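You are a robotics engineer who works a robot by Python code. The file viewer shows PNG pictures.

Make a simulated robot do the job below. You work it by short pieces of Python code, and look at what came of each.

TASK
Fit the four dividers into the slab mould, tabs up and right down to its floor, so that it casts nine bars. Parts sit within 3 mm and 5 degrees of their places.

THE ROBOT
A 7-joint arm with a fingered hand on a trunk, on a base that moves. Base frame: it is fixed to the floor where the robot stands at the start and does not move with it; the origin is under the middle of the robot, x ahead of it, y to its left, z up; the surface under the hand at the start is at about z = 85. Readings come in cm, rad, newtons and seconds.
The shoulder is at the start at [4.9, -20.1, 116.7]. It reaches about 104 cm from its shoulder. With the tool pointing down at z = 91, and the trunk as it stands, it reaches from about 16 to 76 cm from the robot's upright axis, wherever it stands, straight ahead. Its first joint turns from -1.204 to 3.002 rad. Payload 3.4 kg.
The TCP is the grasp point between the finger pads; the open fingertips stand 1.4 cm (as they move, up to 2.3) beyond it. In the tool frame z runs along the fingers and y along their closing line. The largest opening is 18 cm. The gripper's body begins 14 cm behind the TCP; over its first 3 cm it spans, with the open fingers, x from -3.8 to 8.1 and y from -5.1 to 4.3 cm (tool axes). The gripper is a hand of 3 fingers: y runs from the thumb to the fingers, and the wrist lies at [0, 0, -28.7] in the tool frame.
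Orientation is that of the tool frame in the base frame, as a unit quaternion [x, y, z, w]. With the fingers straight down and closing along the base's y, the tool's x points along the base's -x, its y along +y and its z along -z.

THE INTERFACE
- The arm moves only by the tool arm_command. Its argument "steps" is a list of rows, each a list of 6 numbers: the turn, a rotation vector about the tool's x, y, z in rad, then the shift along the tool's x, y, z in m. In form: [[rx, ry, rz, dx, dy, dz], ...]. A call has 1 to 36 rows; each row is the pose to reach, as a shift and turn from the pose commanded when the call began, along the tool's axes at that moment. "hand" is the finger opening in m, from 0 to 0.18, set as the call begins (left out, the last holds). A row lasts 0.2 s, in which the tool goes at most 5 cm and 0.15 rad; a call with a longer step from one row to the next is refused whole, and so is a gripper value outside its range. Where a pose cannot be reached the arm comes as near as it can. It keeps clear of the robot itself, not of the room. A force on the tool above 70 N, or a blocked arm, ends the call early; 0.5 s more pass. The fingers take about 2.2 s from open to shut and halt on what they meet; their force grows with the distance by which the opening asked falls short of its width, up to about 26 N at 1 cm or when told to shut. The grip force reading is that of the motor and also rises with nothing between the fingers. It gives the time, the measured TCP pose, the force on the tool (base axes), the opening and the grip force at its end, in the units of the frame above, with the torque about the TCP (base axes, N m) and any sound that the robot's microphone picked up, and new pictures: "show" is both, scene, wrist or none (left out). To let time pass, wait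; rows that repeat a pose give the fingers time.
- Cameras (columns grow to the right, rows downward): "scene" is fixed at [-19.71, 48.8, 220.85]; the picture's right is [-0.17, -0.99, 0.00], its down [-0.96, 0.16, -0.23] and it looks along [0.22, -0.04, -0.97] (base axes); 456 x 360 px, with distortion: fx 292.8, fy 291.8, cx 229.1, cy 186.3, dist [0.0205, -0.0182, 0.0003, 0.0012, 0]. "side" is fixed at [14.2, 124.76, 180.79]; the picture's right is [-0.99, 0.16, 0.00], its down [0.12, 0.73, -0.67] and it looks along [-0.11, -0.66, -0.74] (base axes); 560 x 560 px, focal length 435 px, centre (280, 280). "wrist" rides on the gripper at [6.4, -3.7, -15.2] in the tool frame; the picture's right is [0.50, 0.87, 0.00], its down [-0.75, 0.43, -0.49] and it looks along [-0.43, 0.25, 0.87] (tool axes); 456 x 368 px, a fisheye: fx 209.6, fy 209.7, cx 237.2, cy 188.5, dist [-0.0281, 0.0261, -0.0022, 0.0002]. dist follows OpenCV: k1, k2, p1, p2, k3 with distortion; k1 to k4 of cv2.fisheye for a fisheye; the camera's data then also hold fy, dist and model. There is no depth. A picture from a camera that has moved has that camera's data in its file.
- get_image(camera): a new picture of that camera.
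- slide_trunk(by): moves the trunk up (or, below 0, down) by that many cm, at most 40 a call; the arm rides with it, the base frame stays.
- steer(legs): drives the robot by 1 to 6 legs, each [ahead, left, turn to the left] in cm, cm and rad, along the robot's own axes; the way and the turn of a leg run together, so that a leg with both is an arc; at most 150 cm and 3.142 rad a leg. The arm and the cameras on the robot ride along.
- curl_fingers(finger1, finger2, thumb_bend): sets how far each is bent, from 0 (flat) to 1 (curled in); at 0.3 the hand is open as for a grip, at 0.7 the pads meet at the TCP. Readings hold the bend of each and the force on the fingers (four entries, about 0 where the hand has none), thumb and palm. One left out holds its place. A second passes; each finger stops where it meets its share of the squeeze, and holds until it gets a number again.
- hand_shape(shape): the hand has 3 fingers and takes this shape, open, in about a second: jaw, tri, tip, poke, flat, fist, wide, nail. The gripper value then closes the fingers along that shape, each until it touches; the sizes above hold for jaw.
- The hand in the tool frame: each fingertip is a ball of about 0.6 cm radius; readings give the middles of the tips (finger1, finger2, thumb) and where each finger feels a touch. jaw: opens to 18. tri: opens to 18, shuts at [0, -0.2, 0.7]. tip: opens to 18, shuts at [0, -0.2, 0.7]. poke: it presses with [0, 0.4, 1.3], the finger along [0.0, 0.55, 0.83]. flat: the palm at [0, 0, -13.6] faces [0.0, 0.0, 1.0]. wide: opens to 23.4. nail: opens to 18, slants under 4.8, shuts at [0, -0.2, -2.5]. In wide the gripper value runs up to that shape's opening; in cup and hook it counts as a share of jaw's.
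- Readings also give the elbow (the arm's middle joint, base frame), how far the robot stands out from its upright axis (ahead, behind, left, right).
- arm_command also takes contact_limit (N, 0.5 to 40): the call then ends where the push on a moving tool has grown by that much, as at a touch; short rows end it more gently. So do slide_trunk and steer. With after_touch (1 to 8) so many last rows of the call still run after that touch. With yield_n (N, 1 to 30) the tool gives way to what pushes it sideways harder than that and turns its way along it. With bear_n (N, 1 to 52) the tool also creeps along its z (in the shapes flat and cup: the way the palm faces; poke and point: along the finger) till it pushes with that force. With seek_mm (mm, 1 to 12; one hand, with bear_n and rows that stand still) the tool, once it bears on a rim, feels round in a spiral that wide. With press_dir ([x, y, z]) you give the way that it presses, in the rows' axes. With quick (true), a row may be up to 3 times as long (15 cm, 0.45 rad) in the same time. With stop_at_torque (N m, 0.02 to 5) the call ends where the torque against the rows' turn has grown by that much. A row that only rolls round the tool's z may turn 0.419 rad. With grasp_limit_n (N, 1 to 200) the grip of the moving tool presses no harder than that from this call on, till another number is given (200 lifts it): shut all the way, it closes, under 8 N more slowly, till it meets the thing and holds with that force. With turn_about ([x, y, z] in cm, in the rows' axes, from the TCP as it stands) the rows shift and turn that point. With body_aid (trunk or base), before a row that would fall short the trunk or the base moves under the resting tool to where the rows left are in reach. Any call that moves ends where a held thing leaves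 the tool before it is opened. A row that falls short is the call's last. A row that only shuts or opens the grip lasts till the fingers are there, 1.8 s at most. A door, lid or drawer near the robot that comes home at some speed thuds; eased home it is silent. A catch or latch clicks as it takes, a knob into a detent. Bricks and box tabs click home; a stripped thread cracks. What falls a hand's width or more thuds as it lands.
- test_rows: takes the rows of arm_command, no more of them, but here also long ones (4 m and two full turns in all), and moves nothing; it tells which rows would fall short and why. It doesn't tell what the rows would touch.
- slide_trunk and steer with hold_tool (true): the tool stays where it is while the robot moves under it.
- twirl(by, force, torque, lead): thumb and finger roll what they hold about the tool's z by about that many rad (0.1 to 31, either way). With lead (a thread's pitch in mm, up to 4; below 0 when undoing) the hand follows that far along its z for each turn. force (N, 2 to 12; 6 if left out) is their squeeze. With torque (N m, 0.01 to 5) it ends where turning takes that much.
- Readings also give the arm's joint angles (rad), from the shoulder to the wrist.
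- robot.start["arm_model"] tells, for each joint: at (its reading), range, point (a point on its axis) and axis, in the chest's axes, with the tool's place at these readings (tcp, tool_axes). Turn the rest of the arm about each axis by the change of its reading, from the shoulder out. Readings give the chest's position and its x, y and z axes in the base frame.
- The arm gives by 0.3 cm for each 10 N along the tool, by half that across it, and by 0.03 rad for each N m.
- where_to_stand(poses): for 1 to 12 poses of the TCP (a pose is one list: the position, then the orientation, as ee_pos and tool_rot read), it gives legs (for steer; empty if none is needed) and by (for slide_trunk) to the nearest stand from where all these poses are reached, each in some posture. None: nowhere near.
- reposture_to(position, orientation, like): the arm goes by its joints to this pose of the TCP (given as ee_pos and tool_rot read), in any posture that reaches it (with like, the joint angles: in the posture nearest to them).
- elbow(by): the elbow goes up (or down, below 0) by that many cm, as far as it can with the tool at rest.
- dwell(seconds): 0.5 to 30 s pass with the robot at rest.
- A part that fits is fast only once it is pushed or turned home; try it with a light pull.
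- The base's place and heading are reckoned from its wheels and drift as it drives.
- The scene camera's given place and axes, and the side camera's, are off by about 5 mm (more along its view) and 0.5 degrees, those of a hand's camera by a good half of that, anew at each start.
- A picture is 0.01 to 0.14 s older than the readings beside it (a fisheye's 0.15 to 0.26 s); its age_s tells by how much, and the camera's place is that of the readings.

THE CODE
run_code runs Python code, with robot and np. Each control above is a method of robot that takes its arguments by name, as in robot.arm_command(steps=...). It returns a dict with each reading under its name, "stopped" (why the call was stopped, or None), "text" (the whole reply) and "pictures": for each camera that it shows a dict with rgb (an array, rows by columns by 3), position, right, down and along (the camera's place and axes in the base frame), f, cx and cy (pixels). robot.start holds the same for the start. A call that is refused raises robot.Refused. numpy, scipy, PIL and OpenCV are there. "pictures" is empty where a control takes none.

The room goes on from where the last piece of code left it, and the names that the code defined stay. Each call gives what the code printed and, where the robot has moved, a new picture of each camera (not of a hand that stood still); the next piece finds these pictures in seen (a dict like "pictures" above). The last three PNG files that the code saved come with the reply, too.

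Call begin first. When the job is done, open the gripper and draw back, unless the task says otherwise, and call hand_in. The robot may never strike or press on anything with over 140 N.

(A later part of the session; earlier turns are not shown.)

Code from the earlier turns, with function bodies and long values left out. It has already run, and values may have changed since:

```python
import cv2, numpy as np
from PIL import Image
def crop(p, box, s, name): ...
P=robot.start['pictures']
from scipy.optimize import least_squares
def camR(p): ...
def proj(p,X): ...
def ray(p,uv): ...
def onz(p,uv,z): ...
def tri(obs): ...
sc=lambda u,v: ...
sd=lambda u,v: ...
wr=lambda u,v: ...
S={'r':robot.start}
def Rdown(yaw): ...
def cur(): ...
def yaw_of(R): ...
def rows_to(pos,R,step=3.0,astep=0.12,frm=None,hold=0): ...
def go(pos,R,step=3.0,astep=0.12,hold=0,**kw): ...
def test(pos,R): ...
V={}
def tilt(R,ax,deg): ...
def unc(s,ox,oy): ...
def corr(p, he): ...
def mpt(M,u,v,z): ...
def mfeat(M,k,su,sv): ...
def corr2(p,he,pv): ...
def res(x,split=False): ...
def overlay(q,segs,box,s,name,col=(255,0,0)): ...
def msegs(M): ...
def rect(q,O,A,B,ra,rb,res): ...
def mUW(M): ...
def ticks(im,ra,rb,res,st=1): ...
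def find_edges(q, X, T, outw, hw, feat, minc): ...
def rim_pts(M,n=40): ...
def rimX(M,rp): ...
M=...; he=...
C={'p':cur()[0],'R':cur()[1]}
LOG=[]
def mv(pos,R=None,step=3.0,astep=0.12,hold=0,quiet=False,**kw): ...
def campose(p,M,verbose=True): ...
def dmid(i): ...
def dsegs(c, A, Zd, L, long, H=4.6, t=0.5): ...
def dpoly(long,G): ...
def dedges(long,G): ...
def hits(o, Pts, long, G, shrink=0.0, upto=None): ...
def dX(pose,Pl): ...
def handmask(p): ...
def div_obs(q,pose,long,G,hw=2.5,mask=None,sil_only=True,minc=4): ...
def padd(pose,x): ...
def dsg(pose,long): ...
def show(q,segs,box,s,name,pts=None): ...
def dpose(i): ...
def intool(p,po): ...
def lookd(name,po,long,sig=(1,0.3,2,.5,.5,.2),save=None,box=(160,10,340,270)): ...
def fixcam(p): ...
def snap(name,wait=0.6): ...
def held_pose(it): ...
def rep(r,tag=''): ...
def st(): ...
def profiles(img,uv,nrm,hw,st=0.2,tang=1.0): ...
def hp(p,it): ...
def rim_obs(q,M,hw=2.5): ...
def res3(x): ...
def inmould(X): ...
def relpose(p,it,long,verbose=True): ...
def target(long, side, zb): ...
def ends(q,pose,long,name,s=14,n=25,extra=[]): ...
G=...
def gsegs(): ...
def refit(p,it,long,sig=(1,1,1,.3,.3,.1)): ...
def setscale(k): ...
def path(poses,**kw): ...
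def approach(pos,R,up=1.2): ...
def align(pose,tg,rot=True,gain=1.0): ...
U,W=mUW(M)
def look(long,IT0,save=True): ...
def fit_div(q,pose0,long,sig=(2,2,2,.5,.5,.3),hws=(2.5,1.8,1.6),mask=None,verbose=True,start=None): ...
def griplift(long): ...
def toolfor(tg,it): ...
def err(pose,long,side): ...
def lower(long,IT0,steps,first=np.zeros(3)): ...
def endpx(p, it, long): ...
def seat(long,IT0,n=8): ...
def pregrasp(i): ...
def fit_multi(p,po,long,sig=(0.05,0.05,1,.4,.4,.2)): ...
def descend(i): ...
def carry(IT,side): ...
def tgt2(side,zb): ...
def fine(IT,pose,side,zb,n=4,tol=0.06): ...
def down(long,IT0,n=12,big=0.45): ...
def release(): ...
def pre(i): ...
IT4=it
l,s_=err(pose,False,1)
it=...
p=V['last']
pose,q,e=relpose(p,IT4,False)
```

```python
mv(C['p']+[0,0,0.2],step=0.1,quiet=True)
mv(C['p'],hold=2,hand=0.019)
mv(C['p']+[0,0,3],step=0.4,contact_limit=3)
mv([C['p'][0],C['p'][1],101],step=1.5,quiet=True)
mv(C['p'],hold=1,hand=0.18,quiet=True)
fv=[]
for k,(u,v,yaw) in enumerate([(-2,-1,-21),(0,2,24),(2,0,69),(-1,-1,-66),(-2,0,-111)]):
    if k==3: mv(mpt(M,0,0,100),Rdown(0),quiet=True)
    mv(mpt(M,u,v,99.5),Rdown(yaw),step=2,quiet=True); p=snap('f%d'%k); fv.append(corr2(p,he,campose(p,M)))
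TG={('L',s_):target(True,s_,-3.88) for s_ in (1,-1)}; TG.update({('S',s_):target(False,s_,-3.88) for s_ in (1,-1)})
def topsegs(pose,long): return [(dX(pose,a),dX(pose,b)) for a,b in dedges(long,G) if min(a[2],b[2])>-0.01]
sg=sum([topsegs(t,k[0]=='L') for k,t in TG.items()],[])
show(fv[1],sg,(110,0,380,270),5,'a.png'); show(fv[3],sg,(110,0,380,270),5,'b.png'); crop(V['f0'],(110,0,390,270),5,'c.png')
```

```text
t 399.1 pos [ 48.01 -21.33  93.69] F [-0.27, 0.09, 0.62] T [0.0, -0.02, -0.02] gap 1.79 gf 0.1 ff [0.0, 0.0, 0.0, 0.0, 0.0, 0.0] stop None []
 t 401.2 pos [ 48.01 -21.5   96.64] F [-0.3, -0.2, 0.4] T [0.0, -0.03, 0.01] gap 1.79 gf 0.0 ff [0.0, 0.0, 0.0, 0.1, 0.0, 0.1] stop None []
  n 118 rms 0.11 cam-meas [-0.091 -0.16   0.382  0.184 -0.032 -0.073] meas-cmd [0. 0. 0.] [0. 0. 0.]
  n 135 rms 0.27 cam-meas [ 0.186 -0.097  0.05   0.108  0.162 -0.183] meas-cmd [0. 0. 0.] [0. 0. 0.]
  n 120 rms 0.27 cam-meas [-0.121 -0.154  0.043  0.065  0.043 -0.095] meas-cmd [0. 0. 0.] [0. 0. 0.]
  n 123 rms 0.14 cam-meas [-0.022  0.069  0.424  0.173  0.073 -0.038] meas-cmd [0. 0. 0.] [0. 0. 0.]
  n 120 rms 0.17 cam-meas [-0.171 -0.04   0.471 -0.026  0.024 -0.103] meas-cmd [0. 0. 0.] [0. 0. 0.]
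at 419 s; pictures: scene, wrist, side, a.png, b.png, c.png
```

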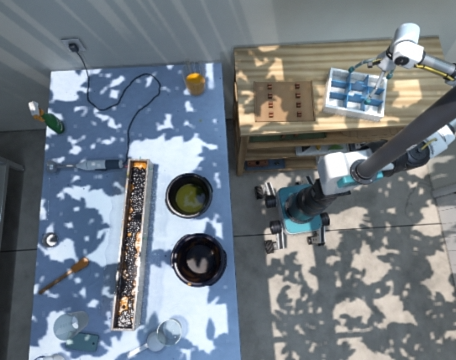

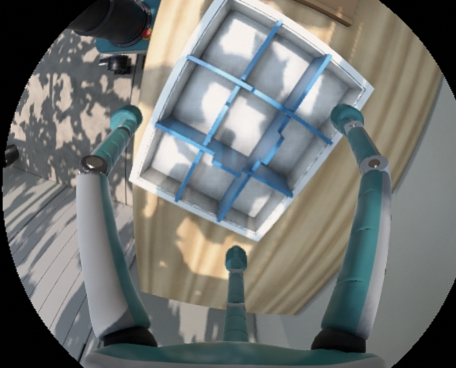

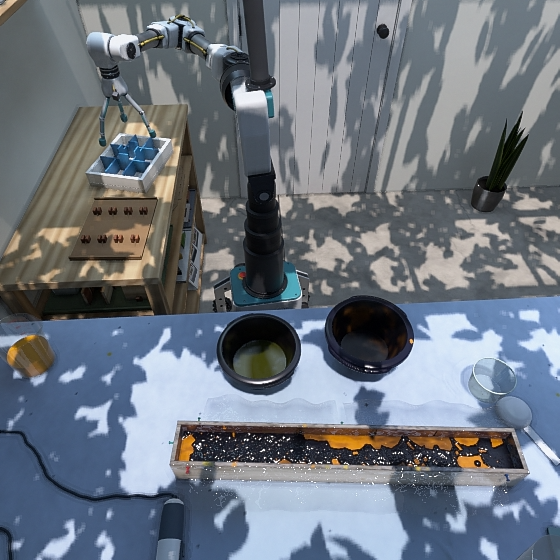

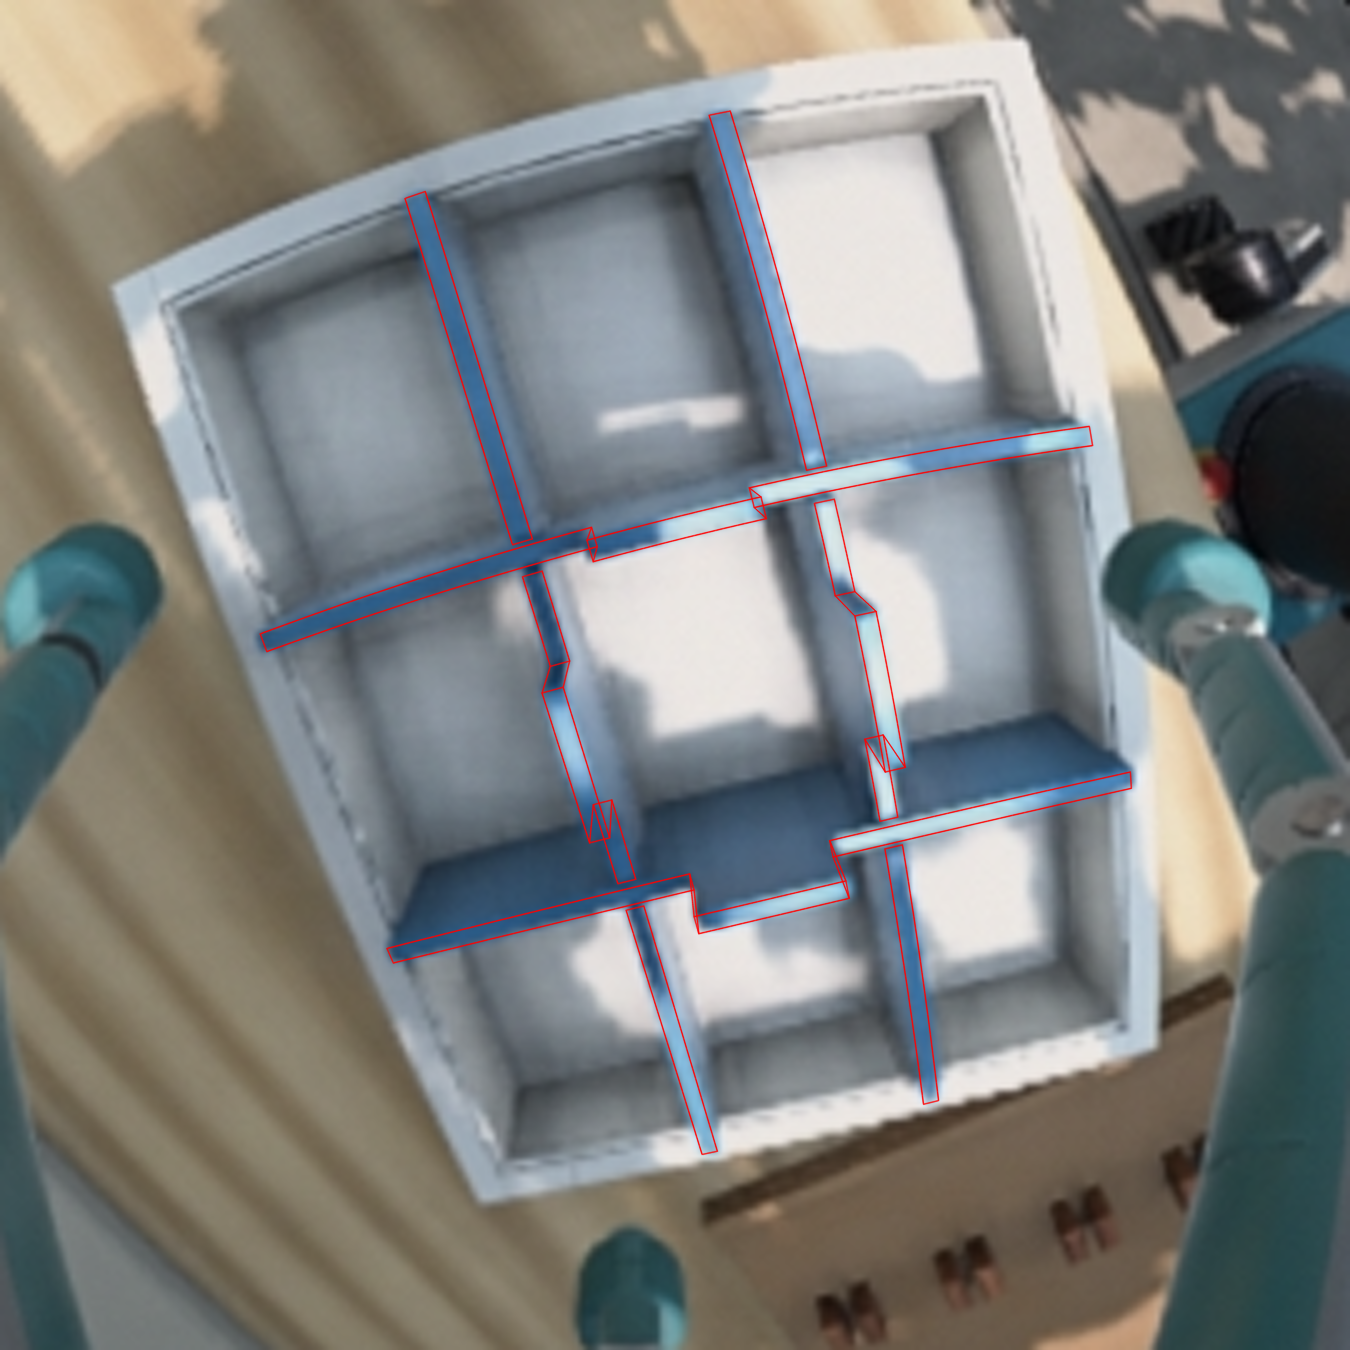

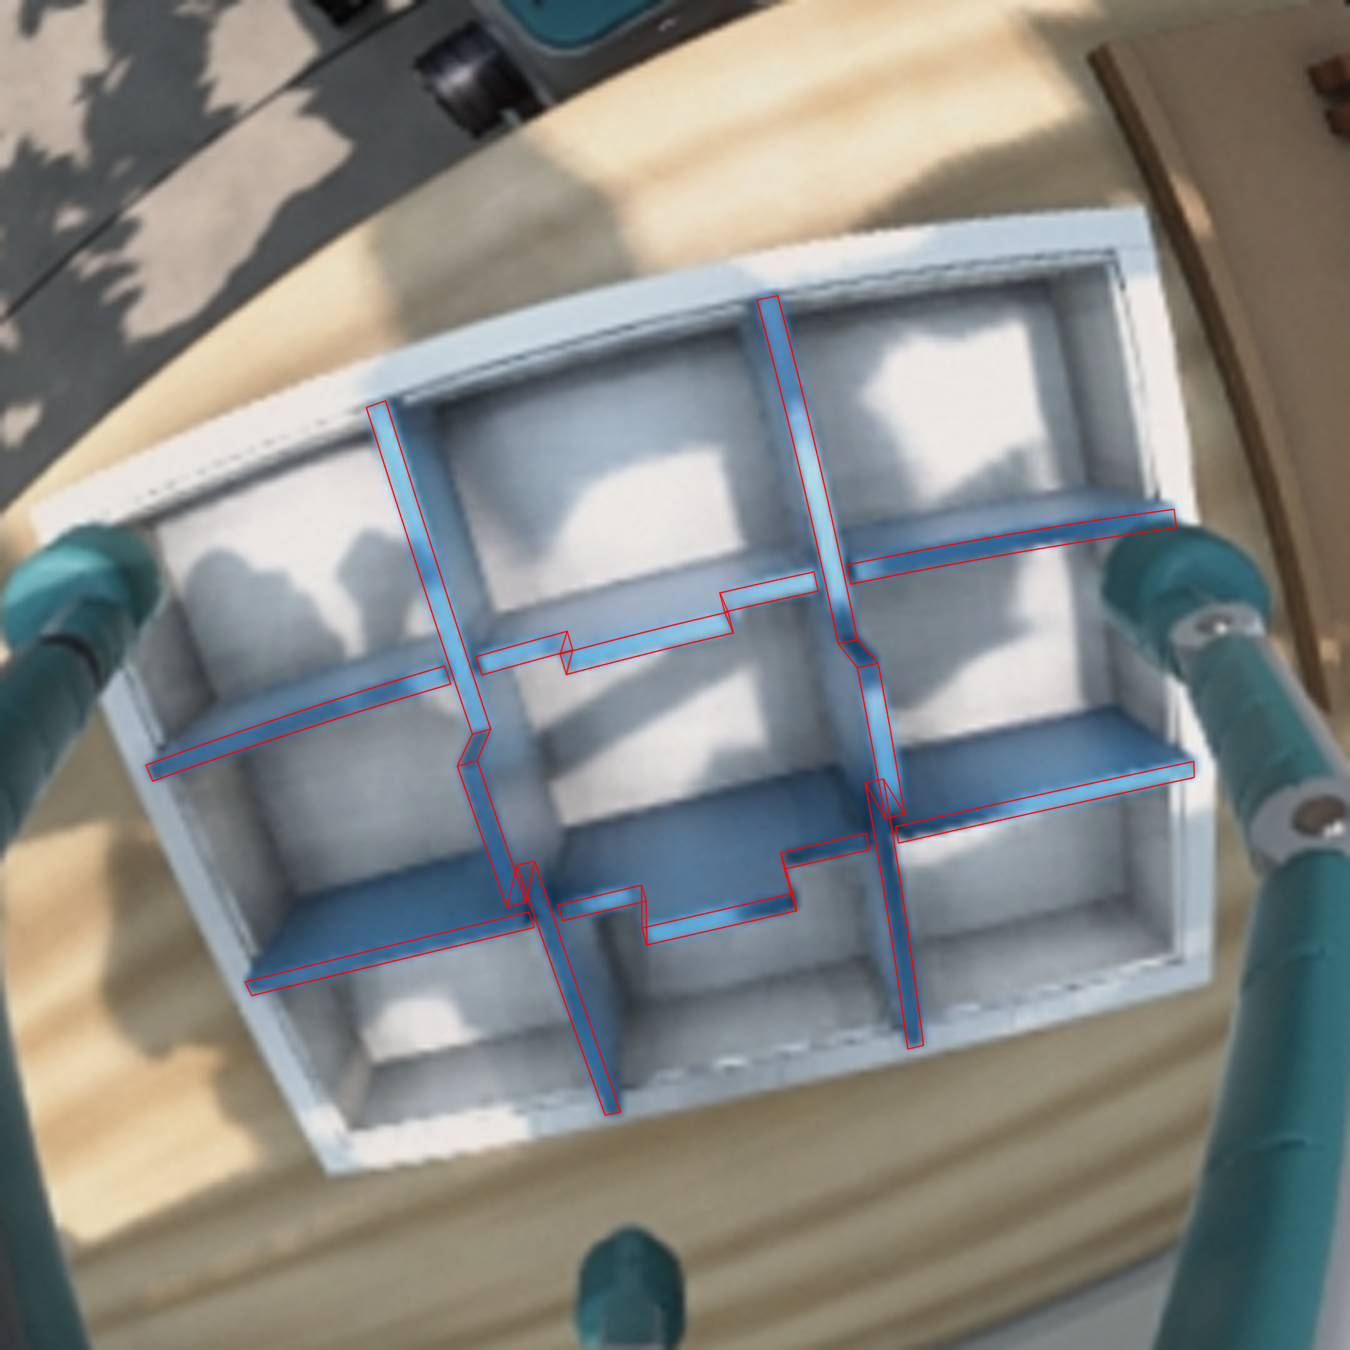

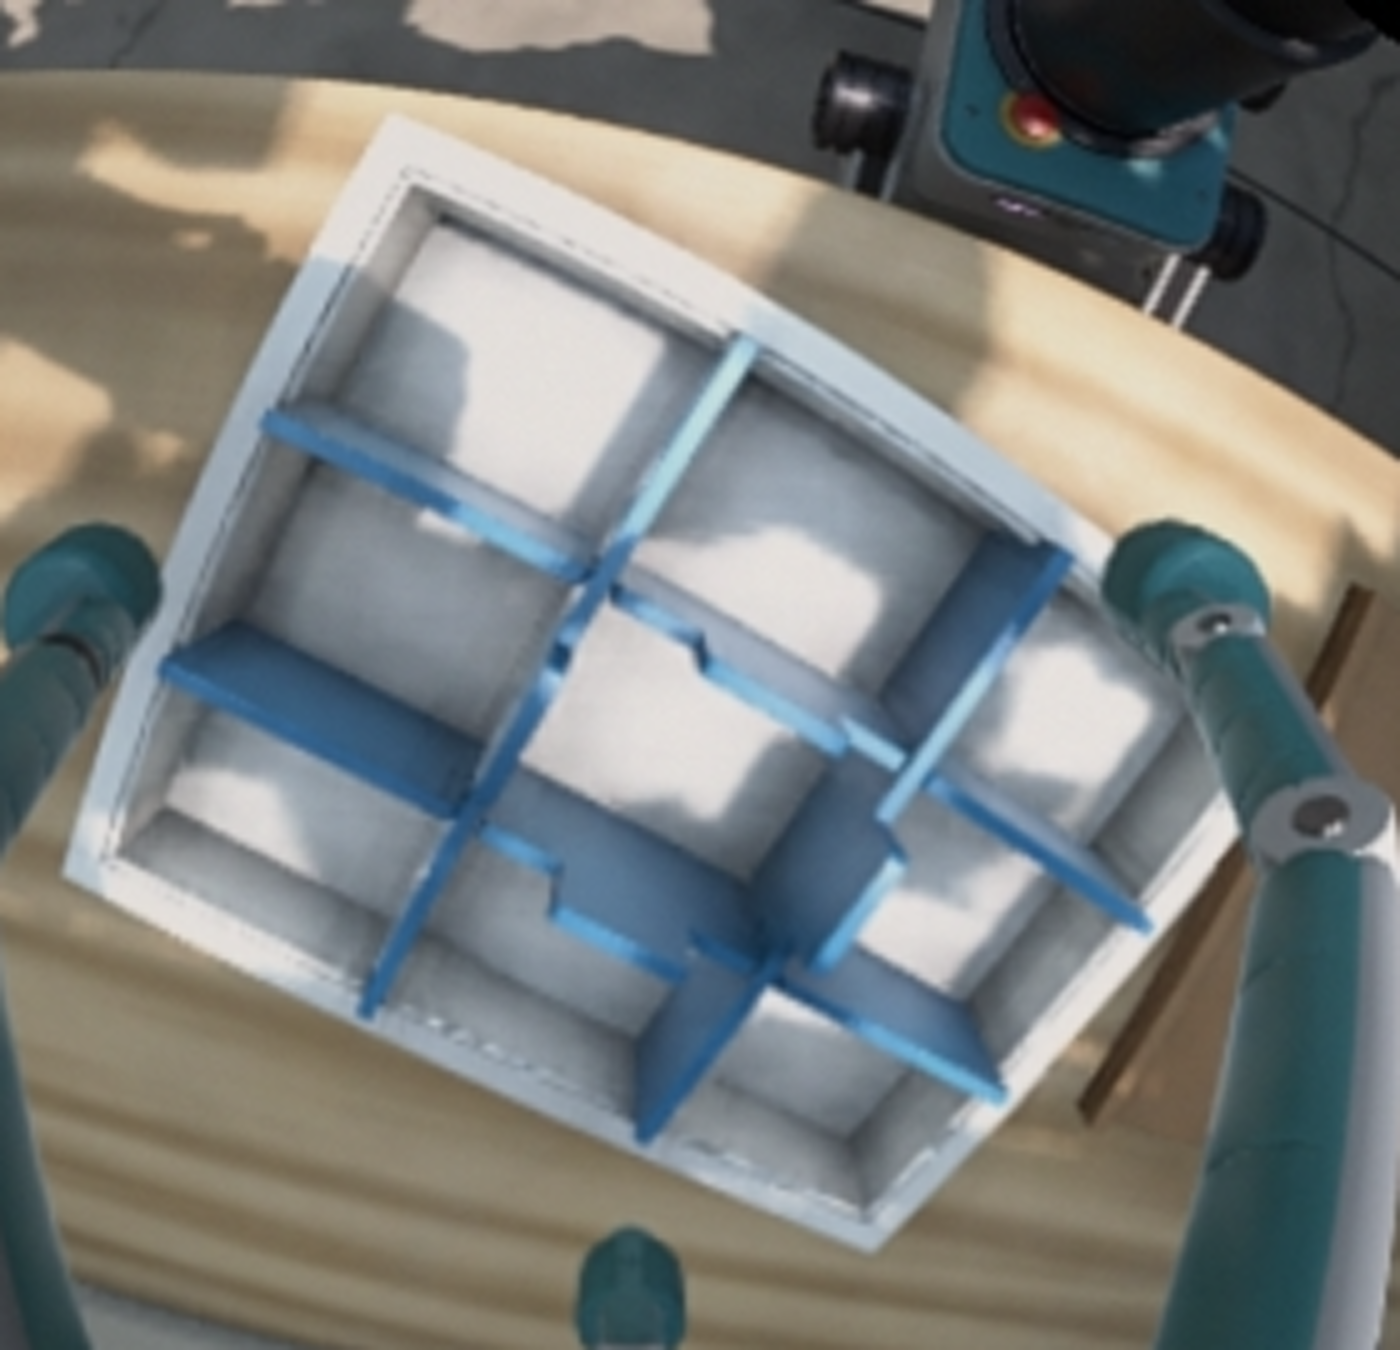

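```python
for key,t in TG.items():
    long=key[0]=='L'; x=np.zeros(6); E=dedges(long,G); sg_=np.array([2/57.3]*3+[.4]*3)
    for hw in (2,1.5):
        ob=[]
        for q in fv:
            k,f,e,n=div_obs(q,padd(t,x),long,G,hw,handmask(q),minc=2); Pl=E[k,0]*(1-f[:,None])+E[k,1]*f[:,None]; m_=Pl[:,2]>-1.0
            ob.append((q,Pl[m_],e[m_],n[m_]))
        s=least_squares(lambda x:np.concatenate([((proj(q,dX(padd(t,x),Pl))-e)*n).sum(1) for q,Pl,e,n in ob]+[x/sg_*0.5]),x,loss='soft_l1',f_scale=0.3); x=s.x
    h=(G['Ll'] if long else G['Ls'])/2
    print(key,'off (deg, cm)',x*[57.3,57.3,57.3,1,1,1],'top ends over rim',[round(float(inmould(dX(padd(t,x),[sx*h,0,0]))[2]),2) for sx in (1,-1)])
mv(C['p']+[0,0,5],step=1.5,quiet=True)
mv((47,-12,107),Rdown(-10),step=2.5)
mv((47,-6,108),Rdown(0),step=2.5)
S['r']=robot.dwell(seconds=1)
a=robot.get_image(camera='side')['pictures']['side']; b=robot.get_image(camera='scene')['pictures']['scene']
up=lambda im,s_:cv2.resize(im,None,fx=s_,fy=s_,interpolation=cv2.INTER_CUBIC)
Image.fromarray(np.hstack([up(P['side']['rgb'][110:280,50:200],5),up(a['rgb'][110:280,50:200],5)])).save('a.png')
Image.fromarray(np.vstack([up(P['scene']['rgb'][50:140,235:415],6),up(b['rgb'][50:140,235:415],6)])).save('b.png')
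print([l for t in LOG for l in t.split('\n') if any(w in l.lower() for w in ('sound','thud','click','crack'))])
```

```text
('L', 1) off (deg, cm) [-0.002 -0.187 -0.03  -0.009 -0.006 -0.014] top ends over rim [1.07, 0.98]
('L', -1) off (deg, cm) [ 0.371 -0.013  0.184  0.039 -0.036  0.001] top ends over rim [1.04, 1.04]
('S', 1) off (deg, cm) [ 0.239  0.177  0.067  0.066 -0.013 -0.032] top ends over rim [0.98, 1.04]
('S', -1) off (deg, cm) [ 0.091  0.297  0.061 -0.001 -0.001  0.015] top ends over rim [1.0, 1.1]
 t 424.0 pos [ 47.15 -11.87 106.88] F [-0.2, 0.1, 0.5] T [0.02, 0.03, 0.01] gap 17.98 gf 0.1 ff [0.1, 0.0, 0.1, 0.0, 0.0, 0.0] stop None []
 t 425.1 pos [ 46.95  -5.95 107.8 ] F [0.1, -0.1, 0.3] T [0.04, -0.05, -0.01] gap 17.98 gf 0.1 ff [0.0, 0.0, 0.0, 0.1, 0.1, 0.0] stop None []
[]
at 426 s; pictures: scene, wrist, side, a.png, b.png
```

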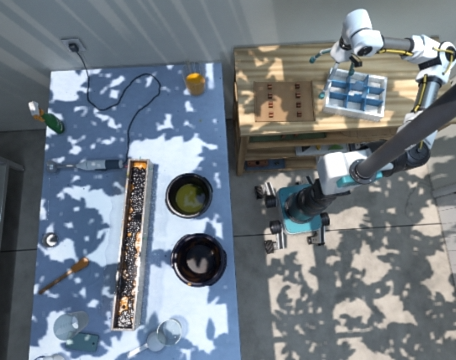

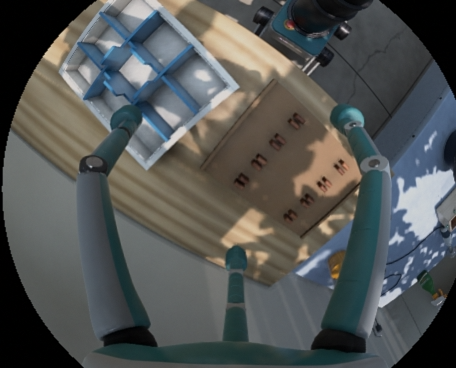

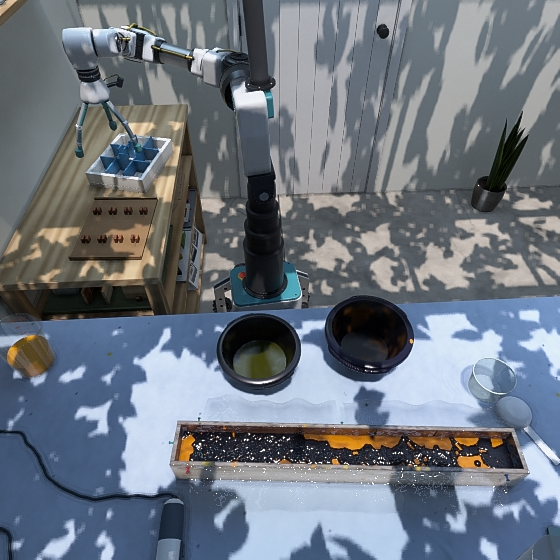

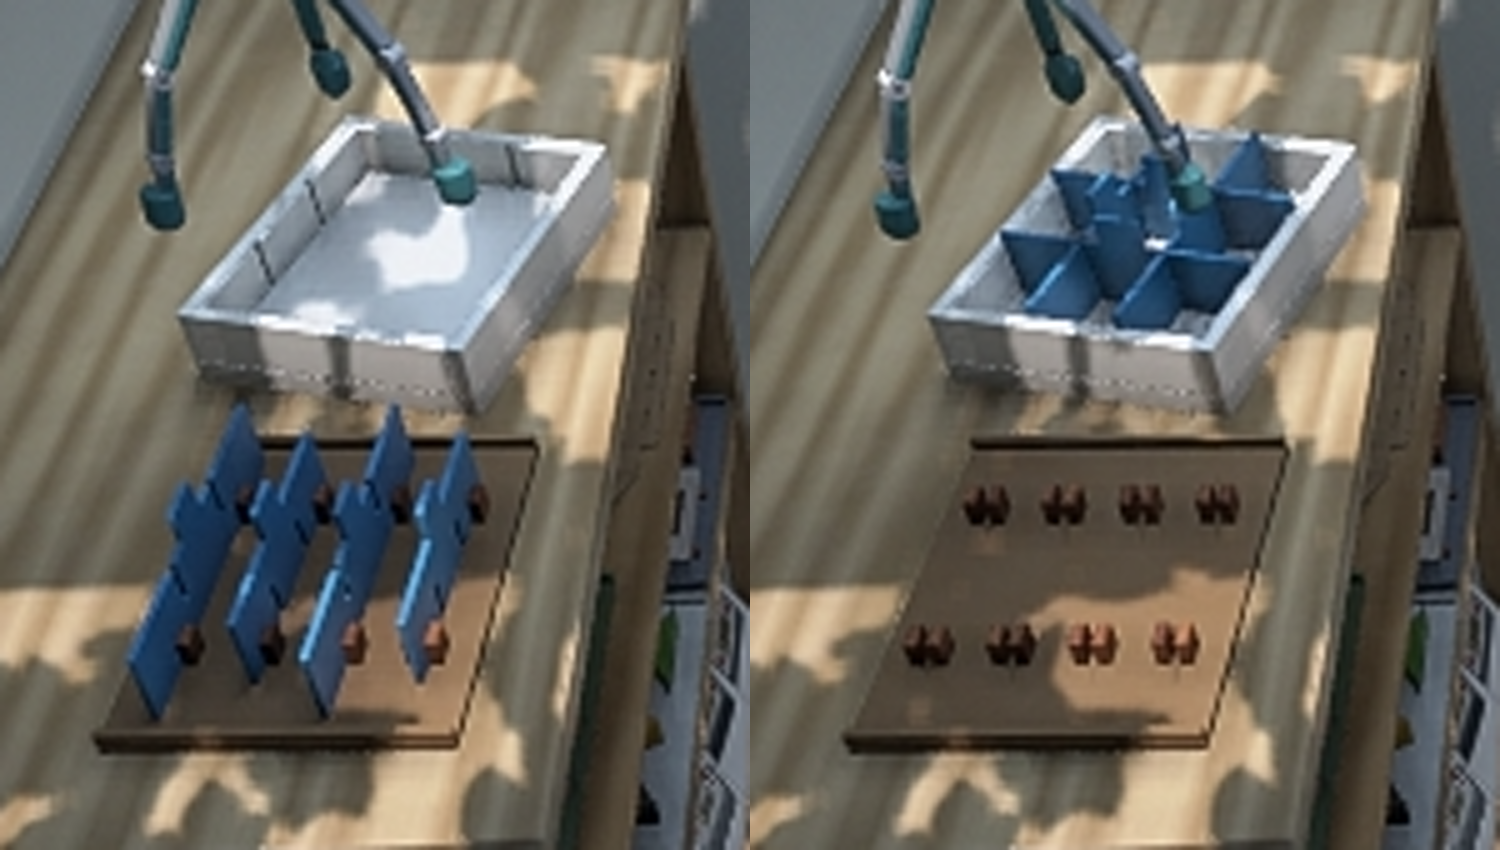

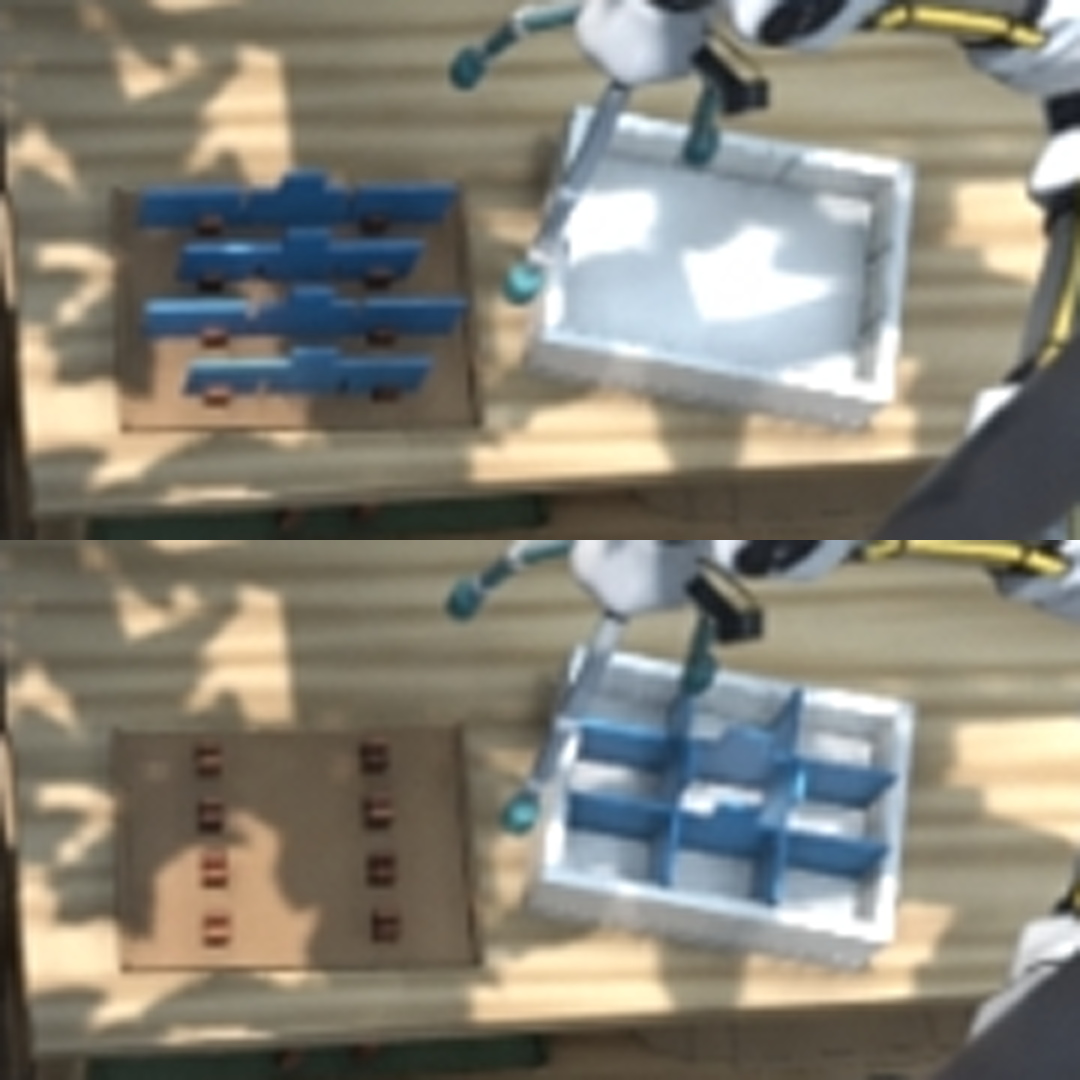

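Request:
hand_in()

```text
Handed in.
```

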